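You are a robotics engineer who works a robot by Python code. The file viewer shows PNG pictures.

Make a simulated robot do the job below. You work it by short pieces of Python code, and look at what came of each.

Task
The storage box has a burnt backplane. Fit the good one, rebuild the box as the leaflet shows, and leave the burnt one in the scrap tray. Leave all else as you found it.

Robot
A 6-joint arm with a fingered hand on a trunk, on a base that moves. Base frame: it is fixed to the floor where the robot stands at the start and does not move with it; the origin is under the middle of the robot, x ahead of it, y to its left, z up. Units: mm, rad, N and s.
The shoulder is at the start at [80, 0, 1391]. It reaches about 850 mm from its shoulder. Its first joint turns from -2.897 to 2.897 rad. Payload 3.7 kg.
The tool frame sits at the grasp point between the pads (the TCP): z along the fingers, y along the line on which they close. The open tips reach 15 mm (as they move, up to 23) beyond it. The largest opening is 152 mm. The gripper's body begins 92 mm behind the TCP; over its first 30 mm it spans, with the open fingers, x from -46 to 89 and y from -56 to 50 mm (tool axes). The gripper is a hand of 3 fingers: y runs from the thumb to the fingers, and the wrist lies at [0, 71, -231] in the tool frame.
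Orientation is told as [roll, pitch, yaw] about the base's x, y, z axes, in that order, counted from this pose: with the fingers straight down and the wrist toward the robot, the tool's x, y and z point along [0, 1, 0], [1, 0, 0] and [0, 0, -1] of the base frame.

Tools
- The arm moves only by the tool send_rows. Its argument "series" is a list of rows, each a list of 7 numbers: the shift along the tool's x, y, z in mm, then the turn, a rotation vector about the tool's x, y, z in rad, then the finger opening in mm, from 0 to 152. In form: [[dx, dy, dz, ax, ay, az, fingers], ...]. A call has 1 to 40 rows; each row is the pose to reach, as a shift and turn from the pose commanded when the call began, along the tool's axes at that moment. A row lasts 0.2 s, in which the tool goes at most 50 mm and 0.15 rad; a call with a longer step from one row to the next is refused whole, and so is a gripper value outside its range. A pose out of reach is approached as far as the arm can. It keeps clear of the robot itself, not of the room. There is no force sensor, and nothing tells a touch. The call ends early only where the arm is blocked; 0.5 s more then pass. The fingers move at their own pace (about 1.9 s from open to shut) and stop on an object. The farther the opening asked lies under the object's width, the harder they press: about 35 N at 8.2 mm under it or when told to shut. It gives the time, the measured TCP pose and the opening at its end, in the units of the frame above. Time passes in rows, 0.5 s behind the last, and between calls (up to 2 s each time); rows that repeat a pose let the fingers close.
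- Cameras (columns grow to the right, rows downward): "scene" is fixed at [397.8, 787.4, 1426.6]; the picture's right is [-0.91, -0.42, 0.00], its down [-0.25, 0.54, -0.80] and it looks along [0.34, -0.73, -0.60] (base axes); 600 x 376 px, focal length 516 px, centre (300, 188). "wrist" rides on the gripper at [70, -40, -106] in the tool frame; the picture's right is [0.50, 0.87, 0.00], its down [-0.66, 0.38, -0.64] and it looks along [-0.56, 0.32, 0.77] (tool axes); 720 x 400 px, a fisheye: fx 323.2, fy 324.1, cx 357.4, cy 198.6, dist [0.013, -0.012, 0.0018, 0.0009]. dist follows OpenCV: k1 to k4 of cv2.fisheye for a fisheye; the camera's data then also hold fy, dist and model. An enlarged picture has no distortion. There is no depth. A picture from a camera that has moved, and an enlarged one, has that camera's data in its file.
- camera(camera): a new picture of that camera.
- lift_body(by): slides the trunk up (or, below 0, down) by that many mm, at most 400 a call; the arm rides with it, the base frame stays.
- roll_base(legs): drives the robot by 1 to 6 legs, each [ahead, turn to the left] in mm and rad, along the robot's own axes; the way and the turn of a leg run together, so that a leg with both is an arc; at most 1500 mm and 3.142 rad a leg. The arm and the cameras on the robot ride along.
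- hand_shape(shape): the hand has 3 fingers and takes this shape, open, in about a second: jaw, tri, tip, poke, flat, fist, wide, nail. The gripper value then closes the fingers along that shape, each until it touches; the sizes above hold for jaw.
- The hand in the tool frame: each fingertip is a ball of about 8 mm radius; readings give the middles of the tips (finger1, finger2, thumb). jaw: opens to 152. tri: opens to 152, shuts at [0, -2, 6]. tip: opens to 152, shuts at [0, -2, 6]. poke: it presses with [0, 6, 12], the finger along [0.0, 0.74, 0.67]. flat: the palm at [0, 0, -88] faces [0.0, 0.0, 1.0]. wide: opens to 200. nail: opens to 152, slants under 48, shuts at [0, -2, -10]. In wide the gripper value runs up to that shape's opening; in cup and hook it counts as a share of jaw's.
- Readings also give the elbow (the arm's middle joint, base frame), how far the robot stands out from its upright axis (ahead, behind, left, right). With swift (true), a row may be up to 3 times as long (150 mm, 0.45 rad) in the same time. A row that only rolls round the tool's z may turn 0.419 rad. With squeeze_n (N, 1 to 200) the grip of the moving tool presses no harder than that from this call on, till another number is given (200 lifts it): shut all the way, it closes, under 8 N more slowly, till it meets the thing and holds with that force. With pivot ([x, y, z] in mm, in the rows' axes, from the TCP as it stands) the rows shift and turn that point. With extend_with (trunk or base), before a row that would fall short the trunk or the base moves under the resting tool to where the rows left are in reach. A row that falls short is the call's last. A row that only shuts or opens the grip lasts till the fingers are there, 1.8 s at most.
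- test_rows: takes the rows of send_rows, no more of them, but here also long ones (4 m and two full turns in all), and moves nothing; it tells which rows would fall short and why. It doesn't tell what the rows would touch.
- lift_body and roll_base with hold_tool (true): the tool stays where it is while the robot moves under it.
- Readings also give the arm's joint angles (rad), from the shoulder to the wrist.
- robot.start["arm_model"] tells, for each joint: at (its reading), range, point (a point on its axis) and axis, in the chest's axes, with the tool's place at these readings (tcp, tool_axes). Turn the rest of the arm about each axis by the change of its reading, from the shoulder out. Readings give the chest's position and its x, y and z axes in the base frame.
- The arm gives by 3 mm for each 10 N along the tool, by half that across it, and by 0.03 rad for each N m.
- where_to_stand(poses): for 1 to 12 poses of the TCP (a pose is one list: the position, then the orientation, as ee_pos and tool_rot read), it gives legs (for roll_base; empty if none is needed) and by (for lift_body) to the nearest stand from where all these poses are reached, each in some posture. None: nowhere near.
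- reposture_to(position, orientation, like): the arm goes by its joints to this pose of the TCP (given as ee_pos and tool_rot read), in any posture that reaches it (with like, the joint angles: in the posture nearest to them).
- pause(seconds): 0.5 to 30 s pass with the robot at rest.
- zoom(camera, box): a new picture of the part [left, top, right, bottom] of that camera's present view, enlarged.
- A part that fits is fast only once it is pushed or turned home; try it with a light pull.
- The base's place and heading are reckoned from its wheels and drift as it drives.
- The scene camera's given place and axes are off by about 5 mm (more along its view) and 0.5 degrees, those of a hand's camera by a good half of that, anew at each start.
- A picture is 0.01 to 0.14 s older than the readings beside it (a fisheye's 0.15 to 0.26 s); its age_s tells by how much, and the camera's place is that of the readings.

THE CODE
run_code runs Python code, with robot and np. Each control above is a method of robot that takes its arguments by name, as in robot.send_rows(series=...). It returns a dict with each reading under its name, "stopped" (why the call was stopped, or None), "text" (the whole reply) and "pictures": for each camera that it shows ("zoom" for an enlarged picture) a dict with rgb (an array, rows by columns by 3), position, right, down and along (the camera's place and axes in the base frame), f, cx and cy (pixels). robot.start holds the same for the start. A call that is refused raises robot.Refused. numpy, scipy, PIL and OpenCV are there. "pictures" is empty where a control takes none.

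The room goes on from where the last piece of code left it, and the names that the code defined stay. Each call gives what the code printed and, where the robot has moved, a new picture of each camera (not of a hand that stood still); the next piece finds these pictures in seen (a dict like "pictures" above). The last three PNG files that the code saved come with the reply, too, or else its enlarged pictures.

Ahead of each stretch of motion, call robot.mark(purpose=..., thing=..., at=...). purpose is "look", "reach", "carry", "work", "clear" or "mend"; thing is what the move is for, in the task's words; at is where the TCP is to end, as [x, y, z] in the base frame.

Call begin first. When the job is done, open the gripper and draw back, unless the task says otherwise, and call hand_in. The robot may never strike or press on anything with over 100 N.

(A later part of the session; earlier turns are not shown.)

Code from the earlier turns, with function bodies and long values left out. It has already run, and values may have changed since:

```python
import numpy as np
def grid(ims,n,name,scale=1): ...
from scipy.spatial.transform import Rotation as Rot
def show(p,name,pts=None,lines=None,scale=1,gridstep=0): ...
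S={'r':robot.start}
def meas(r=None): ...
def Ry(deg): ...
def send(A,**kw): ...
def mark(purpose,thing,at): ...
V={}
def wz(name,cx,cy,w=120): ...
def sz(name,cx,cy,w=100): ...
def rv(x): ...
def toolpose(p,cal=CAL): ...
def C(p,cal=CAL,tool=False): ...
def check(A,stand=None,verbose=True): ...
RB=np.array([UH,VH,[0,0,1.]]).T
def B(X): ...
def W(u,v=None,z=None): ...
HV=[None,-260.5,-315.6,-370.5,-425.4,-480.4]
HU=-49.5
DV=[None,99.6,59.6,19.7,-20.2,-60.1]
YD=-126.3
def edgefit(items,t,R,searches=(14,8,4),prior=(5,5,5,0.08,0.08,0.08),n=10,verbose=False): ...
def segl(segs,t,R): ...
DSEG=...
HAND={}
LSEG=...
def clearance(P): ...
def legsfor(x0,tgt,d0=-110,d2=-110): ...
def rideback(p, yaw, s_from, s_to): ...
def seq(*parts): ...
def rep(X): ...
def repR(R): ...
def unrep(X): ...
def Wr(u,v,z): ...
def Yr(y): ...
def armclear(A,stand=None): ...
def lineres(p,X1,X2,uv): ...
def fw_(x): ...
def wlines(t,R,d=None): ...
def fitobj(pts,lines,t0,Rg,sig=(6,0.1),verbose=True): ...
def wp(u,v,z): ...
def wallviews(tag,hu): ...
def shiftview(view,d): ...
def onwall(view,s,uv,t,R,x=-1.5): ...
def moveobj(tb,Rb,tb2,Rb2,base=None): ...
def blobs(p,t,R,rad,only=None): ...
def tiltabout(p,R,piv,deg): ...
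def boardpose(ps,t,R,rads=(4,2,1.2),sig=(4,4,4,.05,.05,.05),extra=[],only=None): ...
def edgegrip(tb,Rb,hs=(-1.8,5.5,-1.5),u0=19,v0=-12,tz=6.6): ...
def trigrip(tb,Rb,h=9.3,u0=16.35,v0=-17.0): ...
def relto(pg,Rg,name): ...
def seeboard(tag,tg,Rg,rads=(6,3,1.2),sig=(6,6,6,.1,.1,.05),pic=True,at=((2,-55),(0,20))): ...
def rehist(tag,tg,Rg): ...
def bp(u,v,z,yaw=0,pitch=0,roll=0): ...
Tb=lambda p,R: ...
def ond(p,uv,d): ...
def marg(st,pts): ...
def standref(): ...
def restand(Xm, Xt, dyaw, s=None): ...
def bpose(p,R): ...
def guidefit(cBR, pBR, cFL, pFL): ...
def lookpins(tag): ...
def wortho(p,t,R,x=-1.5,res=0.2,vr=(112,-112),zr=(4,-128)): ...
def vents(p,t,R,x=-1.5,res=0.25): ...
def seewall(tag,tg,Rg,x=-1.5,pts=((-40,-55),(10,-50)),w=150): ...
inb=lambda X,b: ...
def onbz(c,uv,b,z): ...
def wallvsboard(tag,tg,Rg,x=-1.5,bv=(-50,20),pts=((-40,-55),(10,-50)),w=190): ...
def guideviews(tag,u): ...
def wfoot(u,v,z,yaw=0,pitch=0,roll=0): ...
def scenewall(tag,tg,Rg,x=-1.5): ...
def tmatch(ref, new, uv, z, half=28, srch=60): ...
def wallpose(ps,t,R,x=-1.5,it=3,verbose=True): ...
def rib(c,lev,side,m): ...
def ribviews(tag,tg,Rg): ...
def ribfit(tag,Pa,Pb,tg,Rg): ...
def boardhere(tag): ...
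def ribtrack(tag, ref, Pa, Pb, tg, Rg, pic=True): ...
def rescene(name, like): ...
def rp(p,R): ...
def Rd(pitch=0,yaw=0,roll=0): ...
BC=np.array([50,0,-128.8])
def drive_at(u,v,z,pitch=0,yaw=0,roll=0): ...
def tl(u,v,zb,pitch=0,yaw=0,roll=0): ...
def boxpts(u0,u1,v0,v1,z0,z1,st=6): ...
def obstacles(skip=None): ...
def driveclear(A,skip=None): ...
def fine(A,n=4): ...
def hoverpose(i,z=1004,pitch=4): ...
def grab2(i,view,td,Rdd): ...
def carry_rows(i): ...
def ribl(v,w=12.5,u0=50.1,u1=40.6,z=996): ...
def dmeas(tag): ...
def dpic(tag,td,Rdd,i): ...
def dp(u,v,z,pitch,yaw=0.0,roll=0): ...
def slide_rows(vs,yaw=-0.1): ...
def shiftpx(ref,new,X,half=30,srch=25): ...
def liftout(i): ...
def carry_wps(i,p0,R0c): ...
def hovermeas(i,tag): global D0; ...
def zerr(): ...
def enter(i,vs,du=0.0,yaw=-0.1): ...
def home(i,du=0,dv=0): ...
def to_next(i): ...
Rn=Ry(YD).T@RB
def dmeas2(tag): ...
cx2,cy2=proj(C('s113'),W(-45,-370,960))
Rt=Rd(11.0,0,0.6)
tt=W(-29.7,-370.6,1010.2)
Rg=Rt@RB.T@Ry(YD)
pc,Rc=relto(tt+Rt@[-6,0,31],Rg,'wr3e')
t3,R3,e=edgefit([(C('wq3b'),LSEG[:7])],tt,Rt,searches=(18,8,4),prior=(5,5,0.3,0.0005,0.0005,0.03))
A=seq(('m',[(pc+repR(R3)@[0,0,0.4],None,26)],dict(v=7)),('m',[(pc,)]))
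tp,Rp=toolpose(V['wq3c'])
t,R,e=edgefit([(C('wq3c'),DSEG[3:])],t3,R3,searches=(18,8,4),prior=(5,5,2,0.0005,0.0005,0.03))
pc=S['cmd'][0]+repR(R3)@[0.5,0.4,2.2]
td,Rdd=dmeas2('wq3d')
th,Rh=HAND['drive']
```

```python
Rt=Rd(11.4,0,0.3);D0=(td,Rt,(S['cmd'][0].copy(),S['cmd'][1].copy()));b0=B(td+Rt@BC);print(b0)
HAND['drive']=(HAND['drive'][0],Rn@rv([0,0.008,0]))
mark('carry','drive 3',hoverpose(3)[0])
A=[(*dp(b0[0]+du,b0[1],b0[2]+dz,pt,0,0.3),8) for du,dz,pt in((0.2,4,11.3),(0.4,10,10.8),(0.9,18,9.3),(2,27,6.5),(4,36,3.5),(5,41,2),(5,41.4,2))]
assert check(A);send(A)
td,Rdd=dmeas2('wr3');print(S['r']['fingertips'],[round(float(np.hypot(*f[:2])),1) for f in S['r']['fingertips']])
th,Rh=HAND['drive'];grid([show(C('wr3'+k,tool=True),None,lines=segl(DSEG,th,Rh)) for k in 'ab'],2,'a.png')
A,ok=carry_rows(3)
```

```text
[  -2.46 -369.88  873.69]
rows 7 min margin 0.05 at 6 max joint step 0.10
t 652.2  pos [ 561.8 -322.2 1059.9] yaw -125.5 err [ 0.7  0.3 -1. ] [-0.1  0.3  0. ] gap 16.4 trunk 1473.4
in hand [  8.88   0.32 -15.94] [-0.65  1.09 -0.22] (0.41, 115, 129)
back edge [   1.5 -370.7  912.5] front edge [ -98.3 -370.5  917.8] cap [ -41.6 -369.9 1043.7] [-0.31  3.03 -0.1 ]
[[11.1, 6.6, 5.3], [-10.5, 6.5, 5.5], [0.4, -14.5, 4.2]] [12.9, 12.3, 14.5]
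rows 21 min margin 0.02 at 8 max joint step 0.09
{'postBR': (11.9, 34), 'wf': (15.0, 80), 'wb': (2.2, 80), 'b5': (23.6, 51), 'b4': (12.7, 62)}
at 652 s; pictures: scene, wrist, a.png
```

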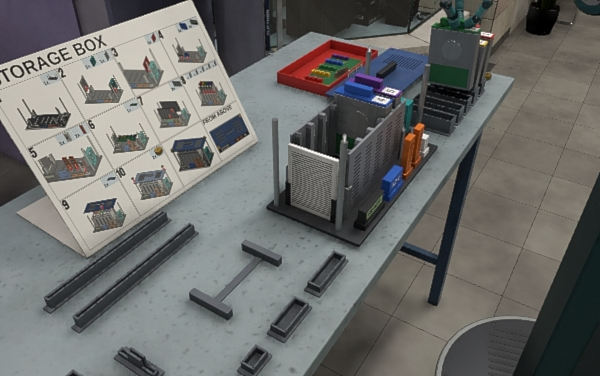

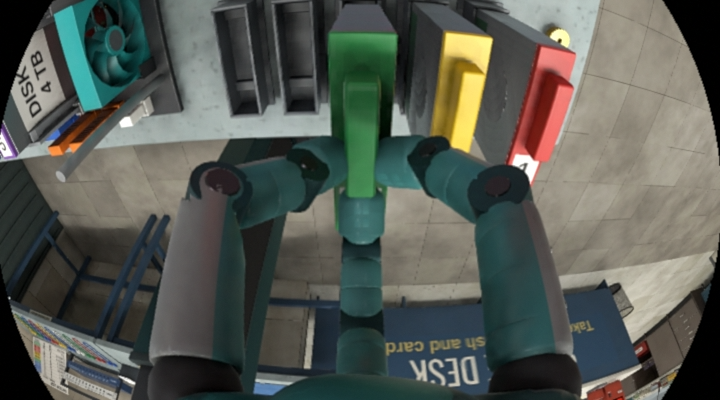

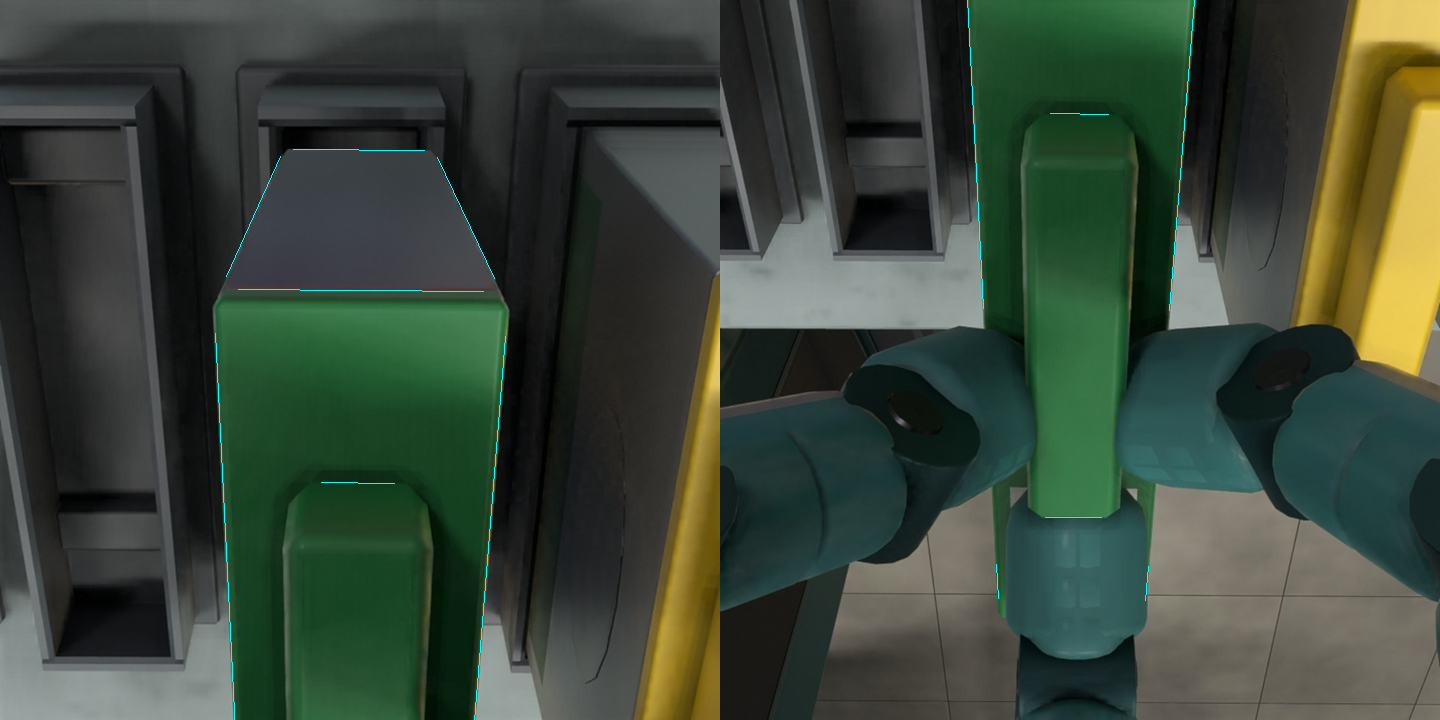

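```python
def carry_wps(i,p0,R0c):
    v0=B(unrep(p0))[1];wps=[]
    if v0<-400: wps+=[tl(-28,v0+14,926,2,-3,1)]
    else: wps+=[(p0+[0,0,14]+repR(RB)@[4,2,0],R0c)]
    if v0<-350: wps+=[tl(2,v0+100,965,2,-6,2)]
    wps+=[tl(17,-220,1046,3,-9,3),tl(16,-185,1074,3,-9,3),tl(13,-140,1074,3,-6,2)]
    wps+=[tl(0,DV[i]-30,1068,4,0,0),tl(-1,DV[i]+1,1054,4,0,0)]
    P,R=hoverpose(i,1005);wps+=[(P+[0,0,10],R)]
    return wps,(P,R)
A,ok=carry_rows(3)
if ok: send(A);bb=hovermeas(3,'ws3')
```

```text
rows 21 min margin 0.03 at 8 max joint step 0.09
{'postBR': (11.7, 35), 'wf': (15.0, 80), 'wb': (2.2, 80), 'b5': (23.6, 51), 'b4': (12.6, 62)}
t 657.6  pos [ 647.4   60.  1155.7] yaw -125.6 err [-1.1 -0.6  2.4] [ 0.3 -0.2 -0.2] gap 15.9 trunk 1472.0
drive in hand [  9.38   0.19 -15.91] tilt [-1.24  0.7  -0.14] (0.66, 112, 130)
back edge [  49.4   19.  1007.3] front edge [ -50.4   19.2 1013.4] cap [   7.3   19.6 1138.9] [-0.22  3.48 -0.11]
board [ -0.1  19.3 878.8] [-0.01 -0.01 -0.24] n 6 rms mm 0.07
back edge in board [ 49.5  -0.1 128.5] front [-50.3  -0.3 134.5] slot 0
[[11.3, 6.6, 4.1], [-10.5, 6.5, 5.5], [0.4, -14.5, 4.2]]
at 658 s; pictures: scene, wrist, a.png
```

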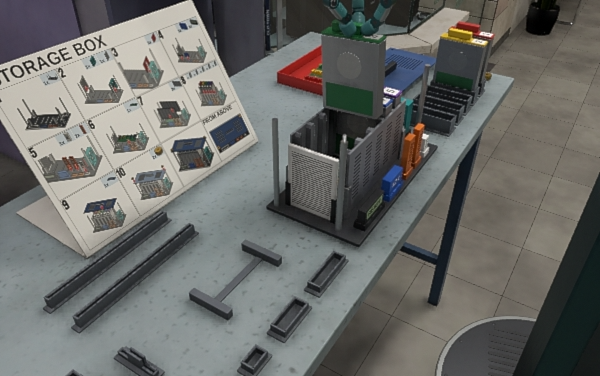

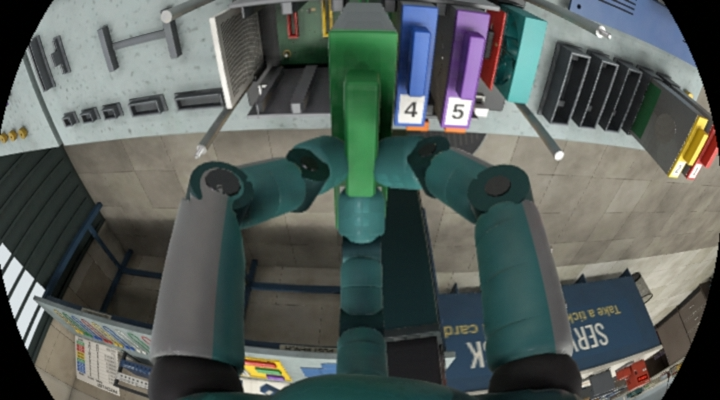

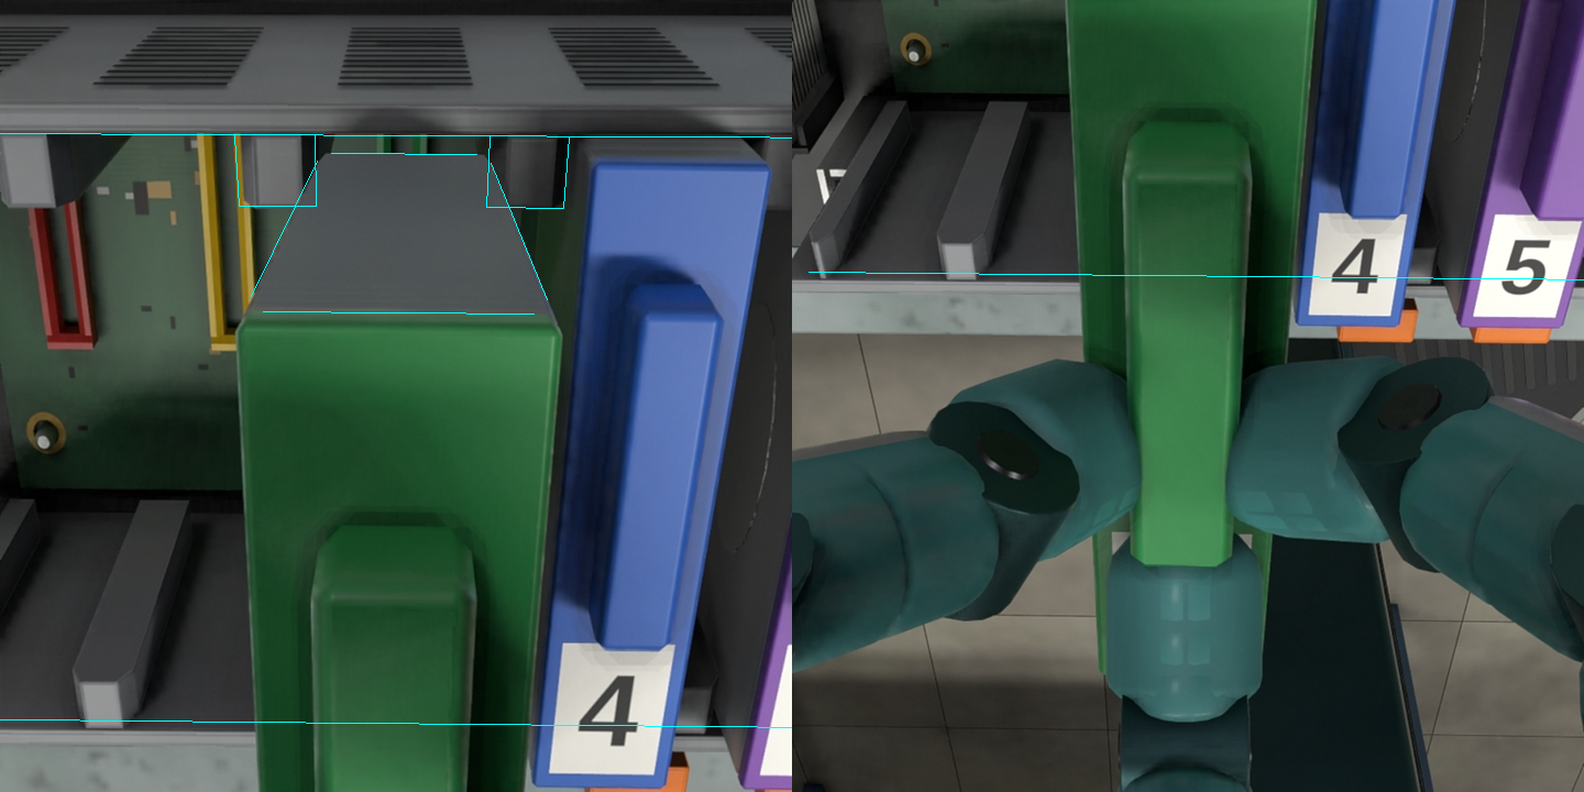

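```python
enter(3,19.7,du=0.0,yaw=-0.15)
```

```text
rows 8 min margin 0.26 at 0 max joint step 0.02
t 659.7  pos [ 653.2   60.2 1132.3] yaw -125.4 err [-0.7  0.   1.6] [-0.  0. -0.] gap 16.7 trunk 1472.0
drive in hand [  9.64   0.27 -14.93] tilt [-0.76  1.15 -0.12] (0.39, 102, 130)
back edge [ 50.4  19.6 983.6] front edge [-49.2  19.6 992.9] cap [  12.5   19.4 1116.5] [0.1  5.31 0.02]
rows 8 min margin 0.29 at 0 max joint step 0.05
t 661.8  pos [ 639.8   60.8 1048.4] yaw -125.2 err [-0.4 -0.7  2.1] [0.2 0.  0.1] gap 16.3 trunk 1472.0
drive in hand [  9.5    0.12 -15.84] tilt [-0.07  0.82 -0.31] (0.38, 106, 123)
back edge [ 49.4  21.3 903.3] front edge [-50.6  21.2 903.9] cap [   0.1   18.9 1032.4] [1.05 0.32 0.06]
[[11.3, 6.6, 4.1], [-10.5, 6.5, 5.5], [0.4, -14.5, 4.2]]
board [  0.1  19.5 880. ] [-0.05 -0.   -0.18] n 7 rms mm 0.06
cap in board [ -0.   -0.7 152.4]
at 662 s; pictures: scene, wrist, a.png
```

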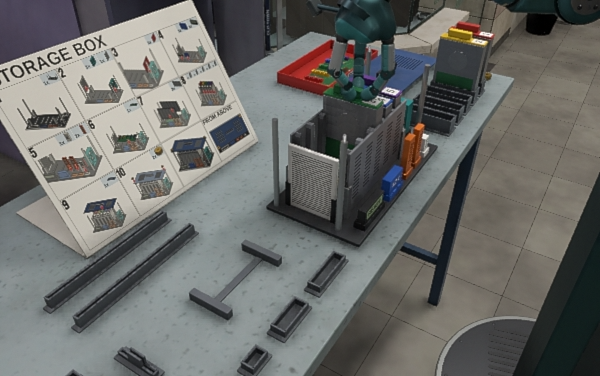

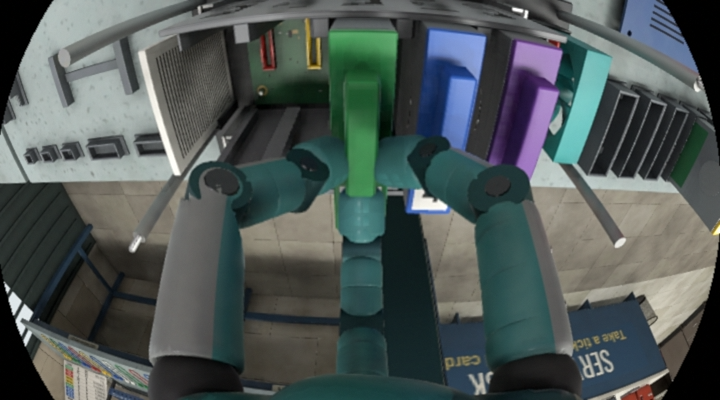

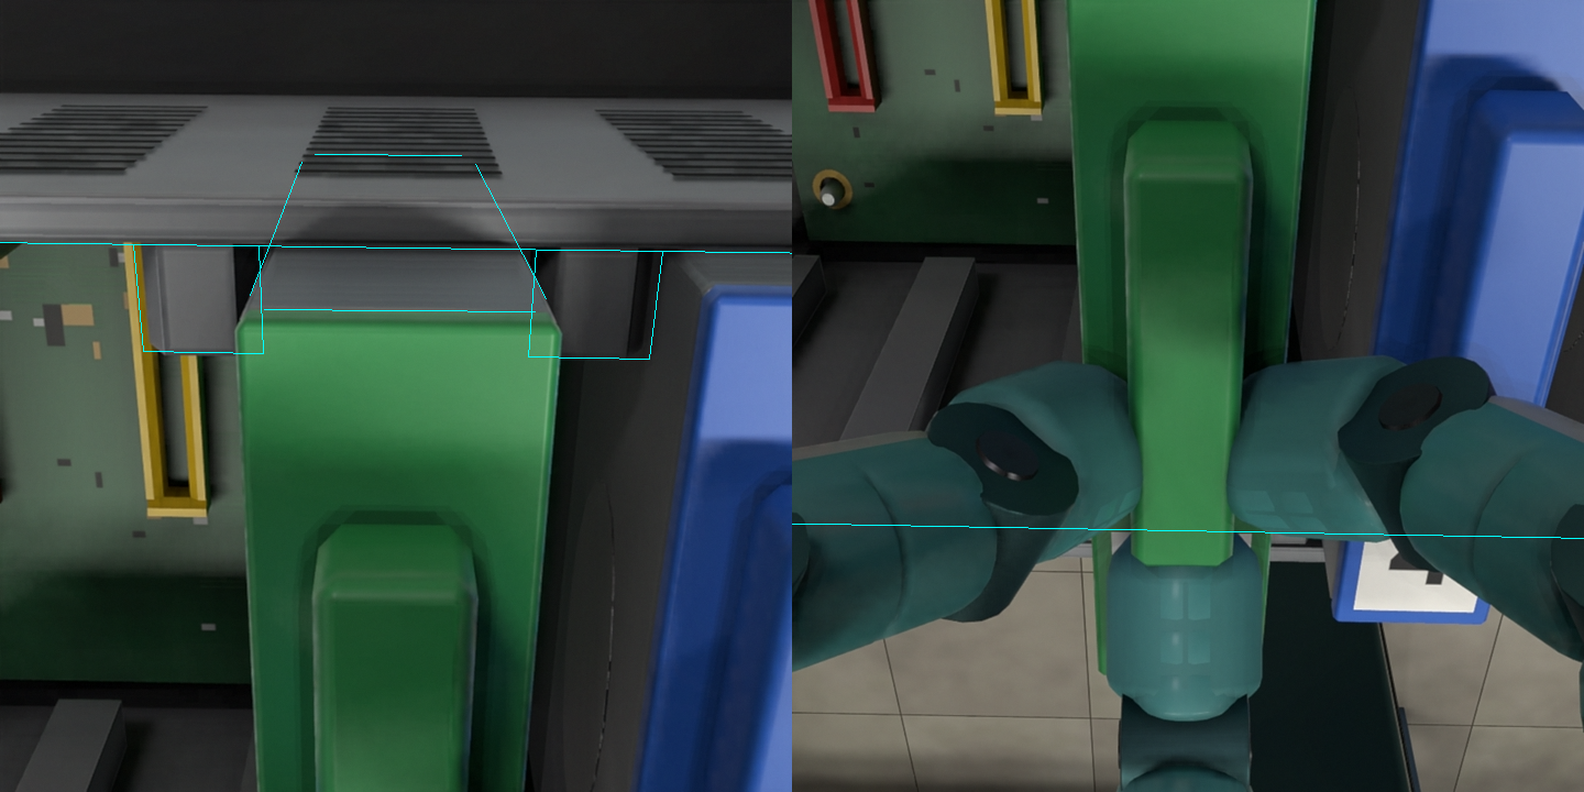

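```python
home(3,0,0.6)
```

```text
t 663.9  pos [ 639.3   61.9 1033.4] yaw -125.1 err [-1.  -0.2  7.9] [ 0.3 -0.3  0.3] gap 16.6 trunk 1473.5
vs start (array([ 0.05, -0.06]), 0.96) [[11.2, 5.8, 3.8], [-10.5, 6.5, 5.5], [0.4, -14.5, 4.2]]
t 665.2  pos [ 639.1   61.7 1034.7] yaw -125.2 err [-1.2 -0.4 -1.9] [0.1 0.2 0.1] gap 16.1 trunk 1473.0
pull (array([0.02, 0.  ]), 1.0) vs start (array([ 0.06, -0.05]), 0.97) [[11.1, 7.2, 4.2], [-10.5, 6.5, 5.5], [0.4, -14.5, 4.2]]
at 665 s; pictures: scene, wrist, a.png
```

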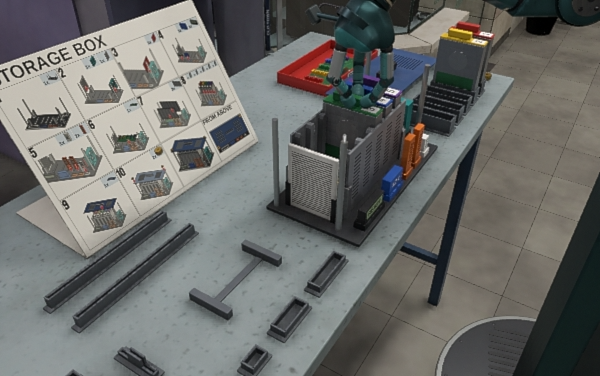

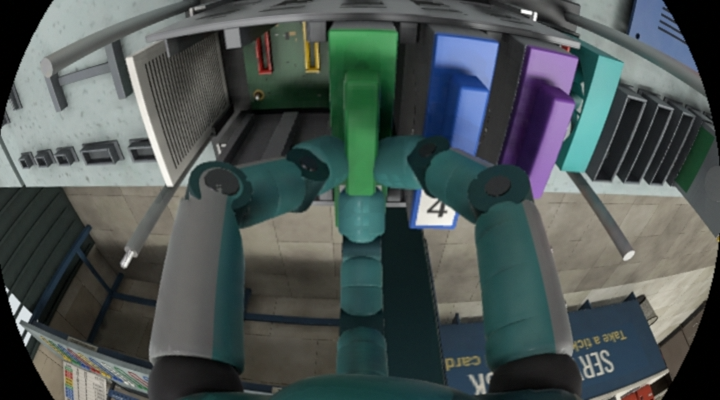

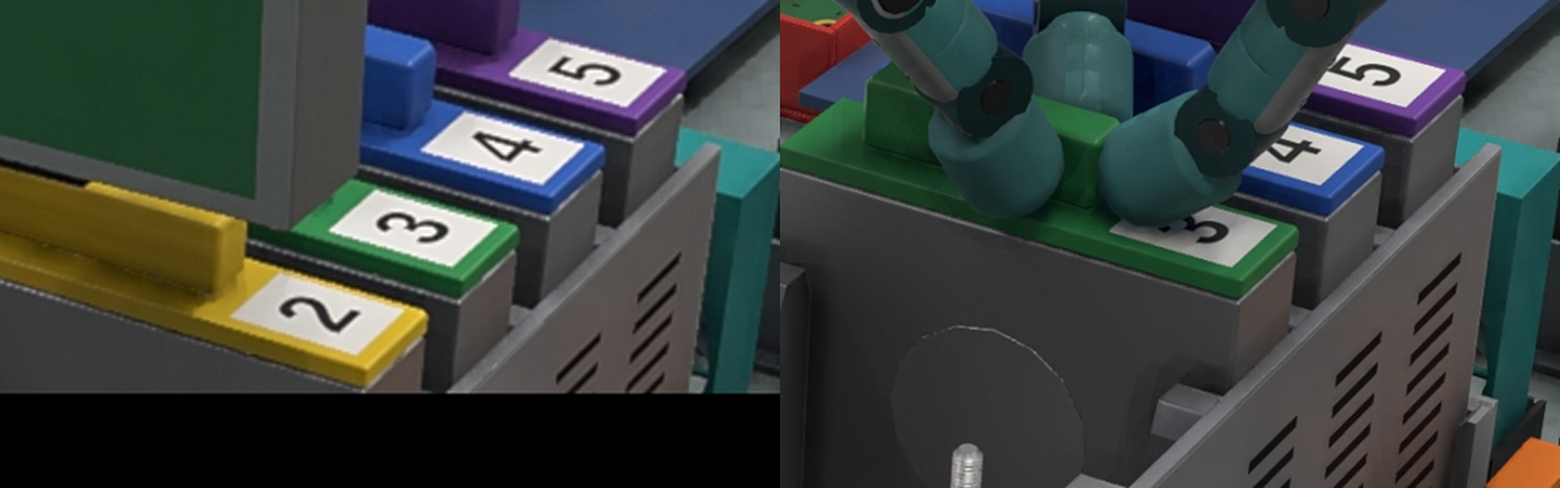

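```python
INBOX=[5,4,3];INHOLD={2:4,1:5}
def to_next(i):
    h=6-i;p0,R0c=S['cmd'][0].copy(),S['cmd'][1].copy();b=B(unrep(p0))
    up=np.array([p0[0],p0[1],1061.])
    P=Wr(HU-7.2,HV[h]+0.3,1029)
    wps=[(up,R0c),(Wr(-3,b[1]-45,1074),Yr(YD-1)),(Wr(-5,-190,1072),Yr(YD-3)),(Wr(-36,HV[h]+45,1054),Yr(YD-3)),(P+[0,0,14],Yr(YD))]
    A=seq(('g',24),('m',wps,dict(v=42,blend=0.5)),('m',[(P+[0,0,0.4],)],dict(v=7,ease=False)),('m',[(P,)]))
    assert check(A)
    mark('clear','drive %d'%(i+1),up);send(A[:3])
    mark('reach','drive %d'%i,P-[0,0,10]);send(A[3:])
    wz('wq%d'%i,362,130,220);c=C('wq%d'%i)
    t,R,e=edgefit([(c,LSEG[1:7]+[DSEG[3]])],W(HU-1,HV[h],1003.6),RB,searches=(18,8,4),prior=(5,5,0.3,0.0005,0.0005,0.03))
    tp=toolpose(V['wq%d'%i])[0];print('drive',B(t),np.degrees(Rot.from_matrix(RB.T@R).as_rotvec()),e,'tcp in drive',R.T@(tp-t),'err',RB.T@(meas()[0]-S['cmd'][0]))
    show(c,'a.png',lines=segl(LSEG+[DSEG[3]],t,R));return t,R
t2,R2=to_next(2)
```

```text
rows 18 min margin 0.06 at 14 max joint step 0.10
t 667.6  pos [ 642.1   35.4 1070.1] yaw -126.0 err [ 1.1 -1.4  1.8] [0.1 0.2 0.1] gap 24.4 trunk 1473.1
t 670.7  pos [ 548.5 -376.2 1029.6] yaw -125.6 err [-0.8 -0.1  0.6] [ 0.  -0.2 -0.1] gap 24.4 trunk 1473.1
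drive [ -48.7  -425.21 1003.73] [-0.    0.    0.04] (0.15, 63, 66) tcp in drive [-9.18 -0.02 26.04] err [-0.8  -0.15  0.6 ]
at 671 s; pictures: scene, wrist, a.png
```

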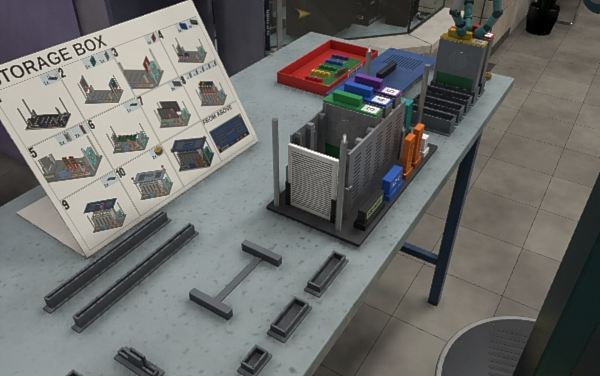

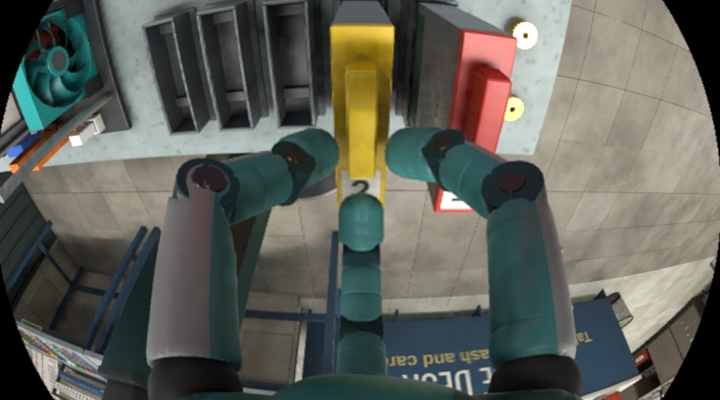

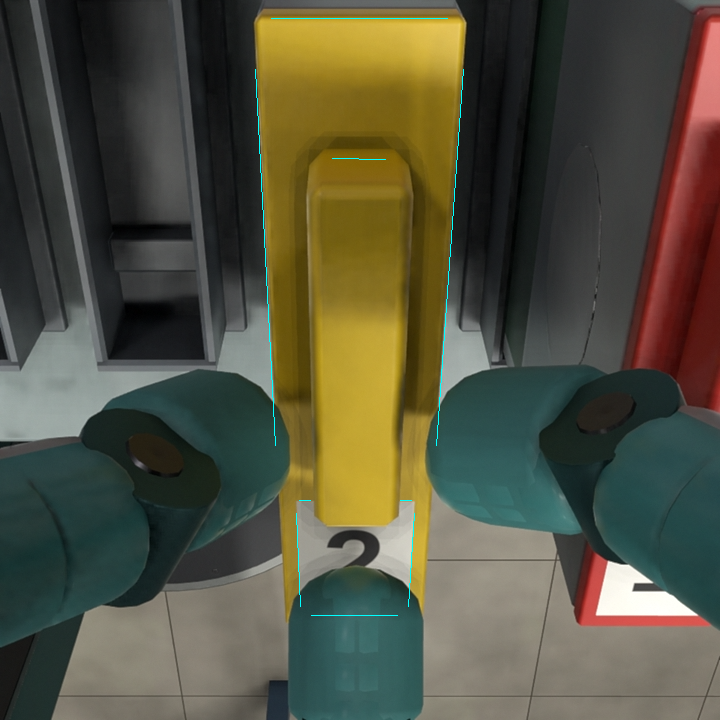

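```python
def grab3(i,d):
    p0,R0c=S['cmd'][0].copy(),S['cmd'][1].copy();d=np.array(d,float);pc=p0+repR(RB)@d
    A=[(p0+repR(RB)@(d*[0.7,0.7,0.45]),R0c,24),(p0+repR(RB)@(d*[1,1,0.85]),R0c,24),(pc,R0c,24),(pc,R0c,8),(pc,R0c,8)]
    send(A,squeeze_n=20)
    HAND['drive']=(Rn@[7.5,0,-16],Rn.copy())
    td,Rdd=dmeas2('wq%dd'%i);rad=[round(float(np.hypot(*f[:2])),1) for f in S['r']['fingertips']];print(S['r']['fingertips'],rad)
    th,Rh=HAND['drive'];grid([show(C('wq%dd'%i+k,tool=True),None,lines=segl(DSEG,th,Rh)) for k in 'ab'],2,'a.png')
    x=Rn.T@th;return x[0]<9.3 and x[2]>-17 and max(rad)<16.8
print(grab3(2,[3.6,0,-10.6]))
```

```text
t 672.7  pos [ 551.3 -377.  1018.2] yaw -125.6 err [-1.6 -0.5 -0.2] [ 0.  -0.2 -0.1] gap 16.8 trunk 1473.3
in hand [  6.9   -0.48 -15.28] [ 0.3  -0.66  0.26] (0.43, 105, 125)
back edge [   3.6 -425.3  875. ] front edge [ -96.4 -425.6  873.7] cap [ -48.1 -426.2 1003.1] [ 0.35 -0.73  0.16]
[[11.5, 7.1, 5.3], [-12.2, 7.9, 5.0], [-0.4, -12.8, 4.3]] [13.5, 14.5, 12.8]
True
at 673 s; pictures: scene, wrist, a.png
```

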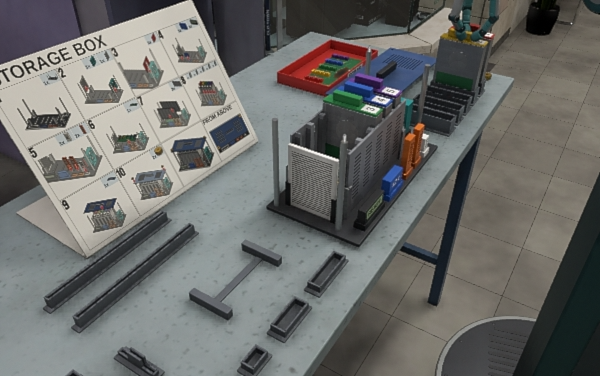

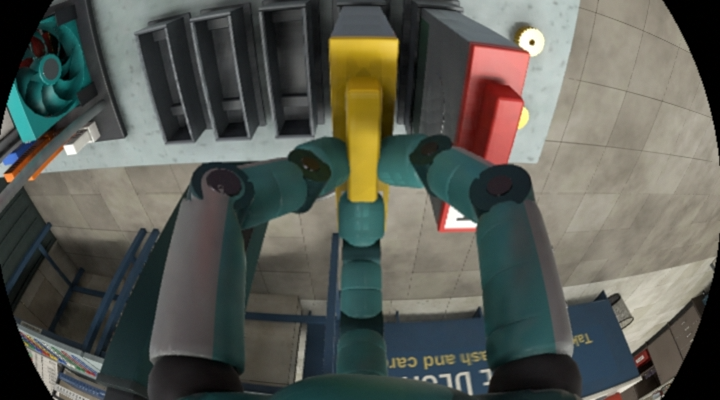

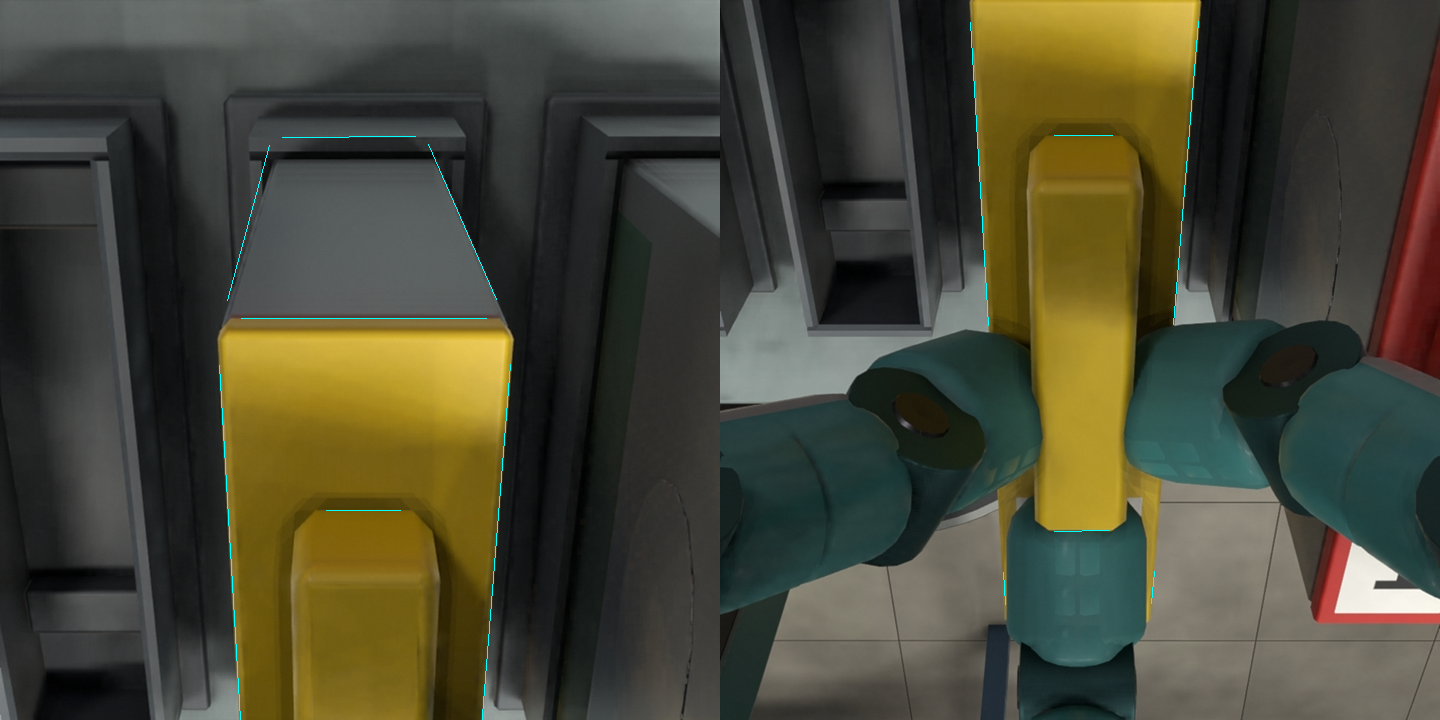

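```python
def liftcarry(i):
    p0=S['cmd'][0].copy()
    mark('carry','drive %d'%i,hoverpose(i)[0])
    A=seq(('m',[(p0+[0,0,10],)],dict(v=5,ease=False)),('m',[(p0+[0,0,26],),(p0+[0,0,38]+repR(RB)@[4,0,0],)],dict(v=14,ease=False)))
    assert check(A);send(A)
    HAND['drive']=(HAND['drive'][0],Rn@rv([0,0.015,0]))
    dmeas2('wr%d'%i);print(S['r']['fingertips']);x=Rn.T@HAND['drive'][0]
    th,Rh=HAND['drive'];grid([show(C('wr%d'%i+k,tool=True),None,lines=segl(DSEG,th,Rh)) for k in 'ab'],2,'b.png')
    if x[0]>9.5 or x[2]<-17: print('SLIP');return False
    A,ok=carry_rows(i)
    if not ok: return False
    send(A);td,Rdd=dmeas2('ws%d'%i)
    global D0
    D0=(td,Rdd,(S['cmd'][0].copy(),S['cmd'][1].copy()));dpic('ws%d'%i,td,Rdd,i);print(S['r']['fingertips']);return True
print(liftcarry(2))
```

```text
rows 6 min margin 0.04 at 5 max joint step 0.02
t 674.3  pos [ 556.8 -375.9 1058.1] yaw -125.6 err [-0.1  1.   1.7] [ 0.  -0.2 -0.1] gap 16.5 trunk 1473.8
in hand [  7.88  -0.34 -16.27] [0.14 2.   0.47] (0.46, 102, 128)
back edge [   4.5 -423.8  911.3] front edge [ -95.4 -424.5  914.5] cap [ -41.3 -424.6 1041.6] [0.23 1.84 0.39]
[[11.5, 7.1, 5.3], [-12.2, 7.2, 5.3], [-0.4, -12.8, 4.3]]
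rows 23 min margin 0.04 at 9 max joint step 0.09
{'postBR': (11.4, 38), 'wf': (15.0, 88), 'wb': (2.2, 88), 'b5': (24.9, 54), 'b4': (23.3, 59), 'b3': (12.5, 70)}
t 680.0  pos [ 651.5  101.3 1155.6] yaw -126.1 err [-1.7  0.1  2.1] [ 0.3  0.1 -0.1] gap 16.4 trunk 1472.7
in hand [  8.51  -0.47 -16.24] [0.43 2.18 0.69] (0.6, 98, 124)
back edge [  47.    60.6 1006.5] front edge [ -52.7   60.3 1014. ] cap [   6.8   59.2 1138.7] [0.55 4.29 0.13]
[[11.5, 7.1, 5.3], [-11.3, 6.7, 4.4], [-0.7, -12.4, 3.9]]
True
at 680 s; pictures: scene, wrist, b.png, a.png
```

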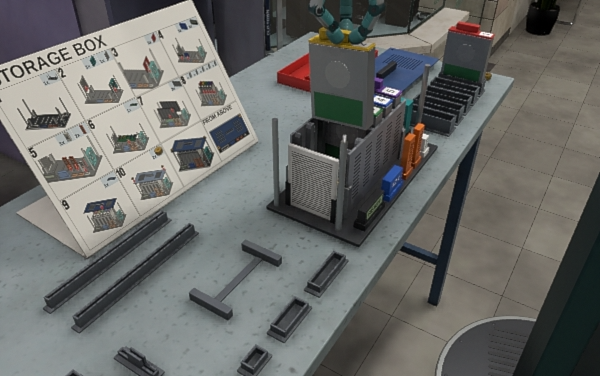

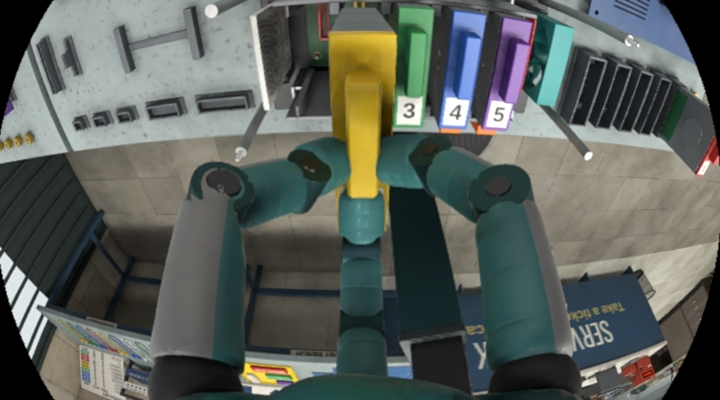

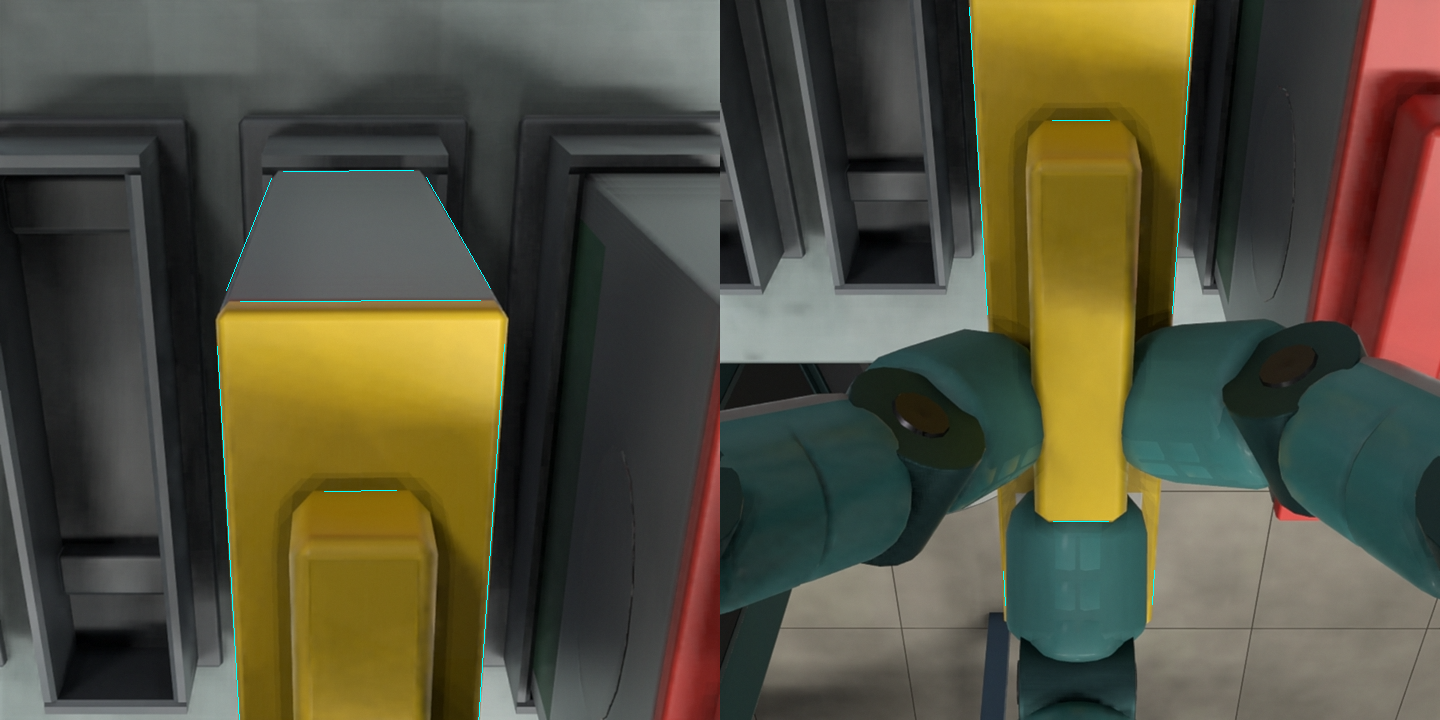

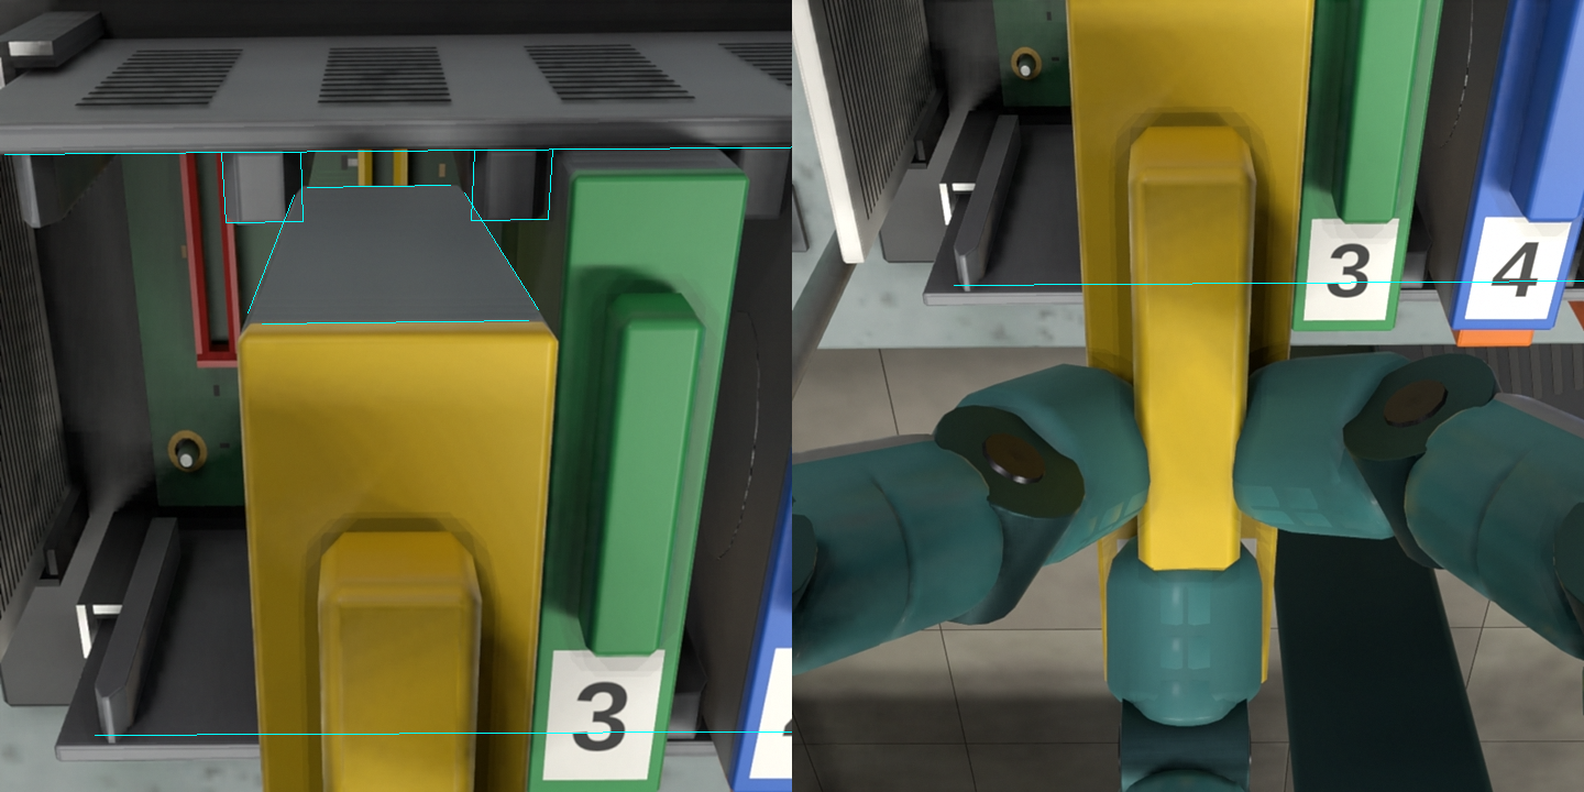

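```python
enter(2,59.8,du=0.0,yaw=-0.1)
```

```text
rows 8 min margin 0.22 at 0 max joint step 0.02
t 682.1  pos [ 658.6   99.8 1132.1] yaw -126.1 err [-0.4 -1.6  1.2] [0.1 0.1 0.2] gap 16.6 trunk 1472.7
drive in hand [  8.46  -0.43 -15.98] tilt [0.68 2.78 0.86] (0.67, 101, 128)
back edge [ 51.1  59.3 982.8] front edge [-48.5  58.7 992. ] cap [  13.2   58.9 1115.6] [0.07 5.3  0.35]
rows 8 min margin 0.25 at 0 max joint step 0.05
t 684.2  pos [ 644.3  102.9 1048.3] yaw -126.3 err [-1.   0.1  1.6] [ 0.1 -0.  -0. ] gap 16.1 trunk 1472.7
drive in hand [  8.38  -0.43 -16.31] tilt [0.53 2.67 0.71] (0.56, 99, 123)
back edge [ 49.3  60.  903. ] front edge [-50.7  60.  903.7] cap [   0.1   60.2 1032.1] [-0.09  0.37  0.02]
[[11.5, 7.1, 5.3], [-11.5, 7.1, 4.8], [-0.7, -12.4, 3.9]]
board [  0.9  19.7 878.9] [-0.   -0.    0.06] n 2 rms mm 0.04
cap in board [ -0.7  40.5 153.2]
at 684 s; pictures: scene, wrist, a.png
```

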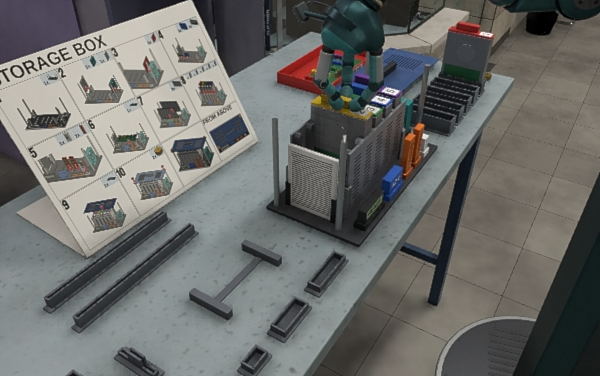

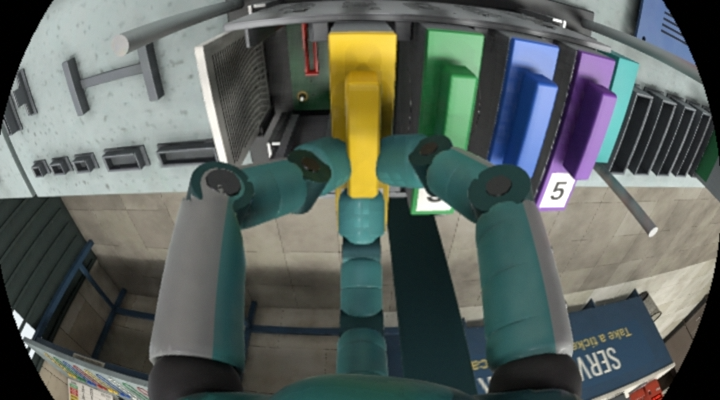

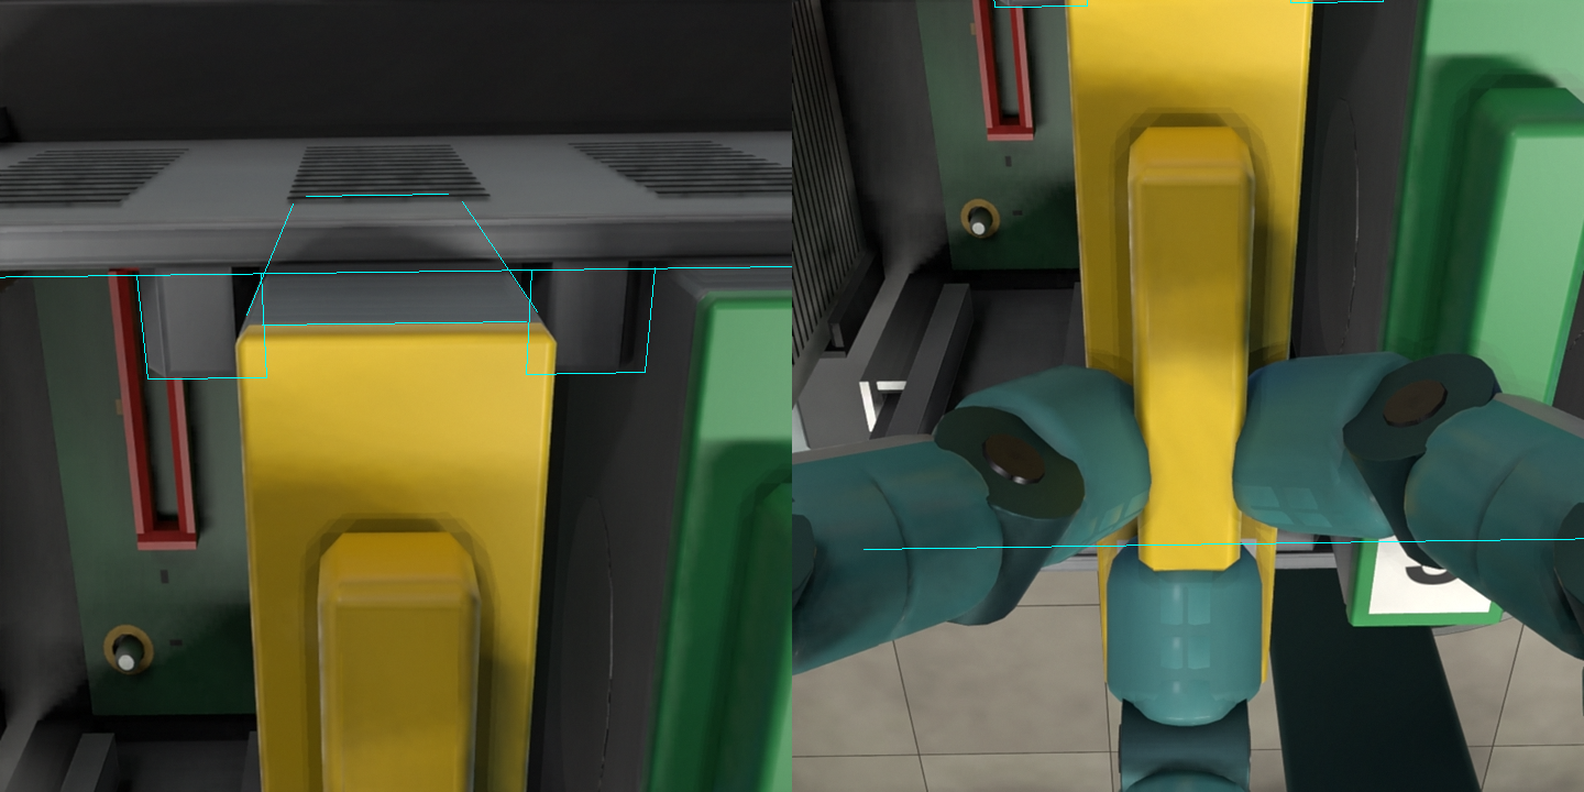

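```python
home(2,0.2,0.0)
```

```text
t 686.3  pos [ 643.4  102.6 1033.3] yaw -126.2 err [-2.1 -0.1  7.8] [ 0.3 -0.2  0. ] gap 16.8 trunk 1472.9
vs start (array([ 0.18, -0.29]), 0.97) [[11.5, 7.1, 5.3], [-11.5, 7.1, 4.8], [-0.7, -12.4, 3.9]]
t 687.6  pos [ 644.1  102.2 1035.6] yaw -126.2 err [-1.4 -0.5 -1. ] [-0.1  0.2  0.1] gap 16.0 trunk 1473.1
pull (array([0.03, 0.01]), 1.0) vs start (array([ 0.2 , -0.27]), 0.98) [[11.5, 7.1, 5.3], [-11.5, 7.1, 4.8], [-0.7, -12.4, 3.9]]
at 688 s; pictures: scene, wrist, a.png
```

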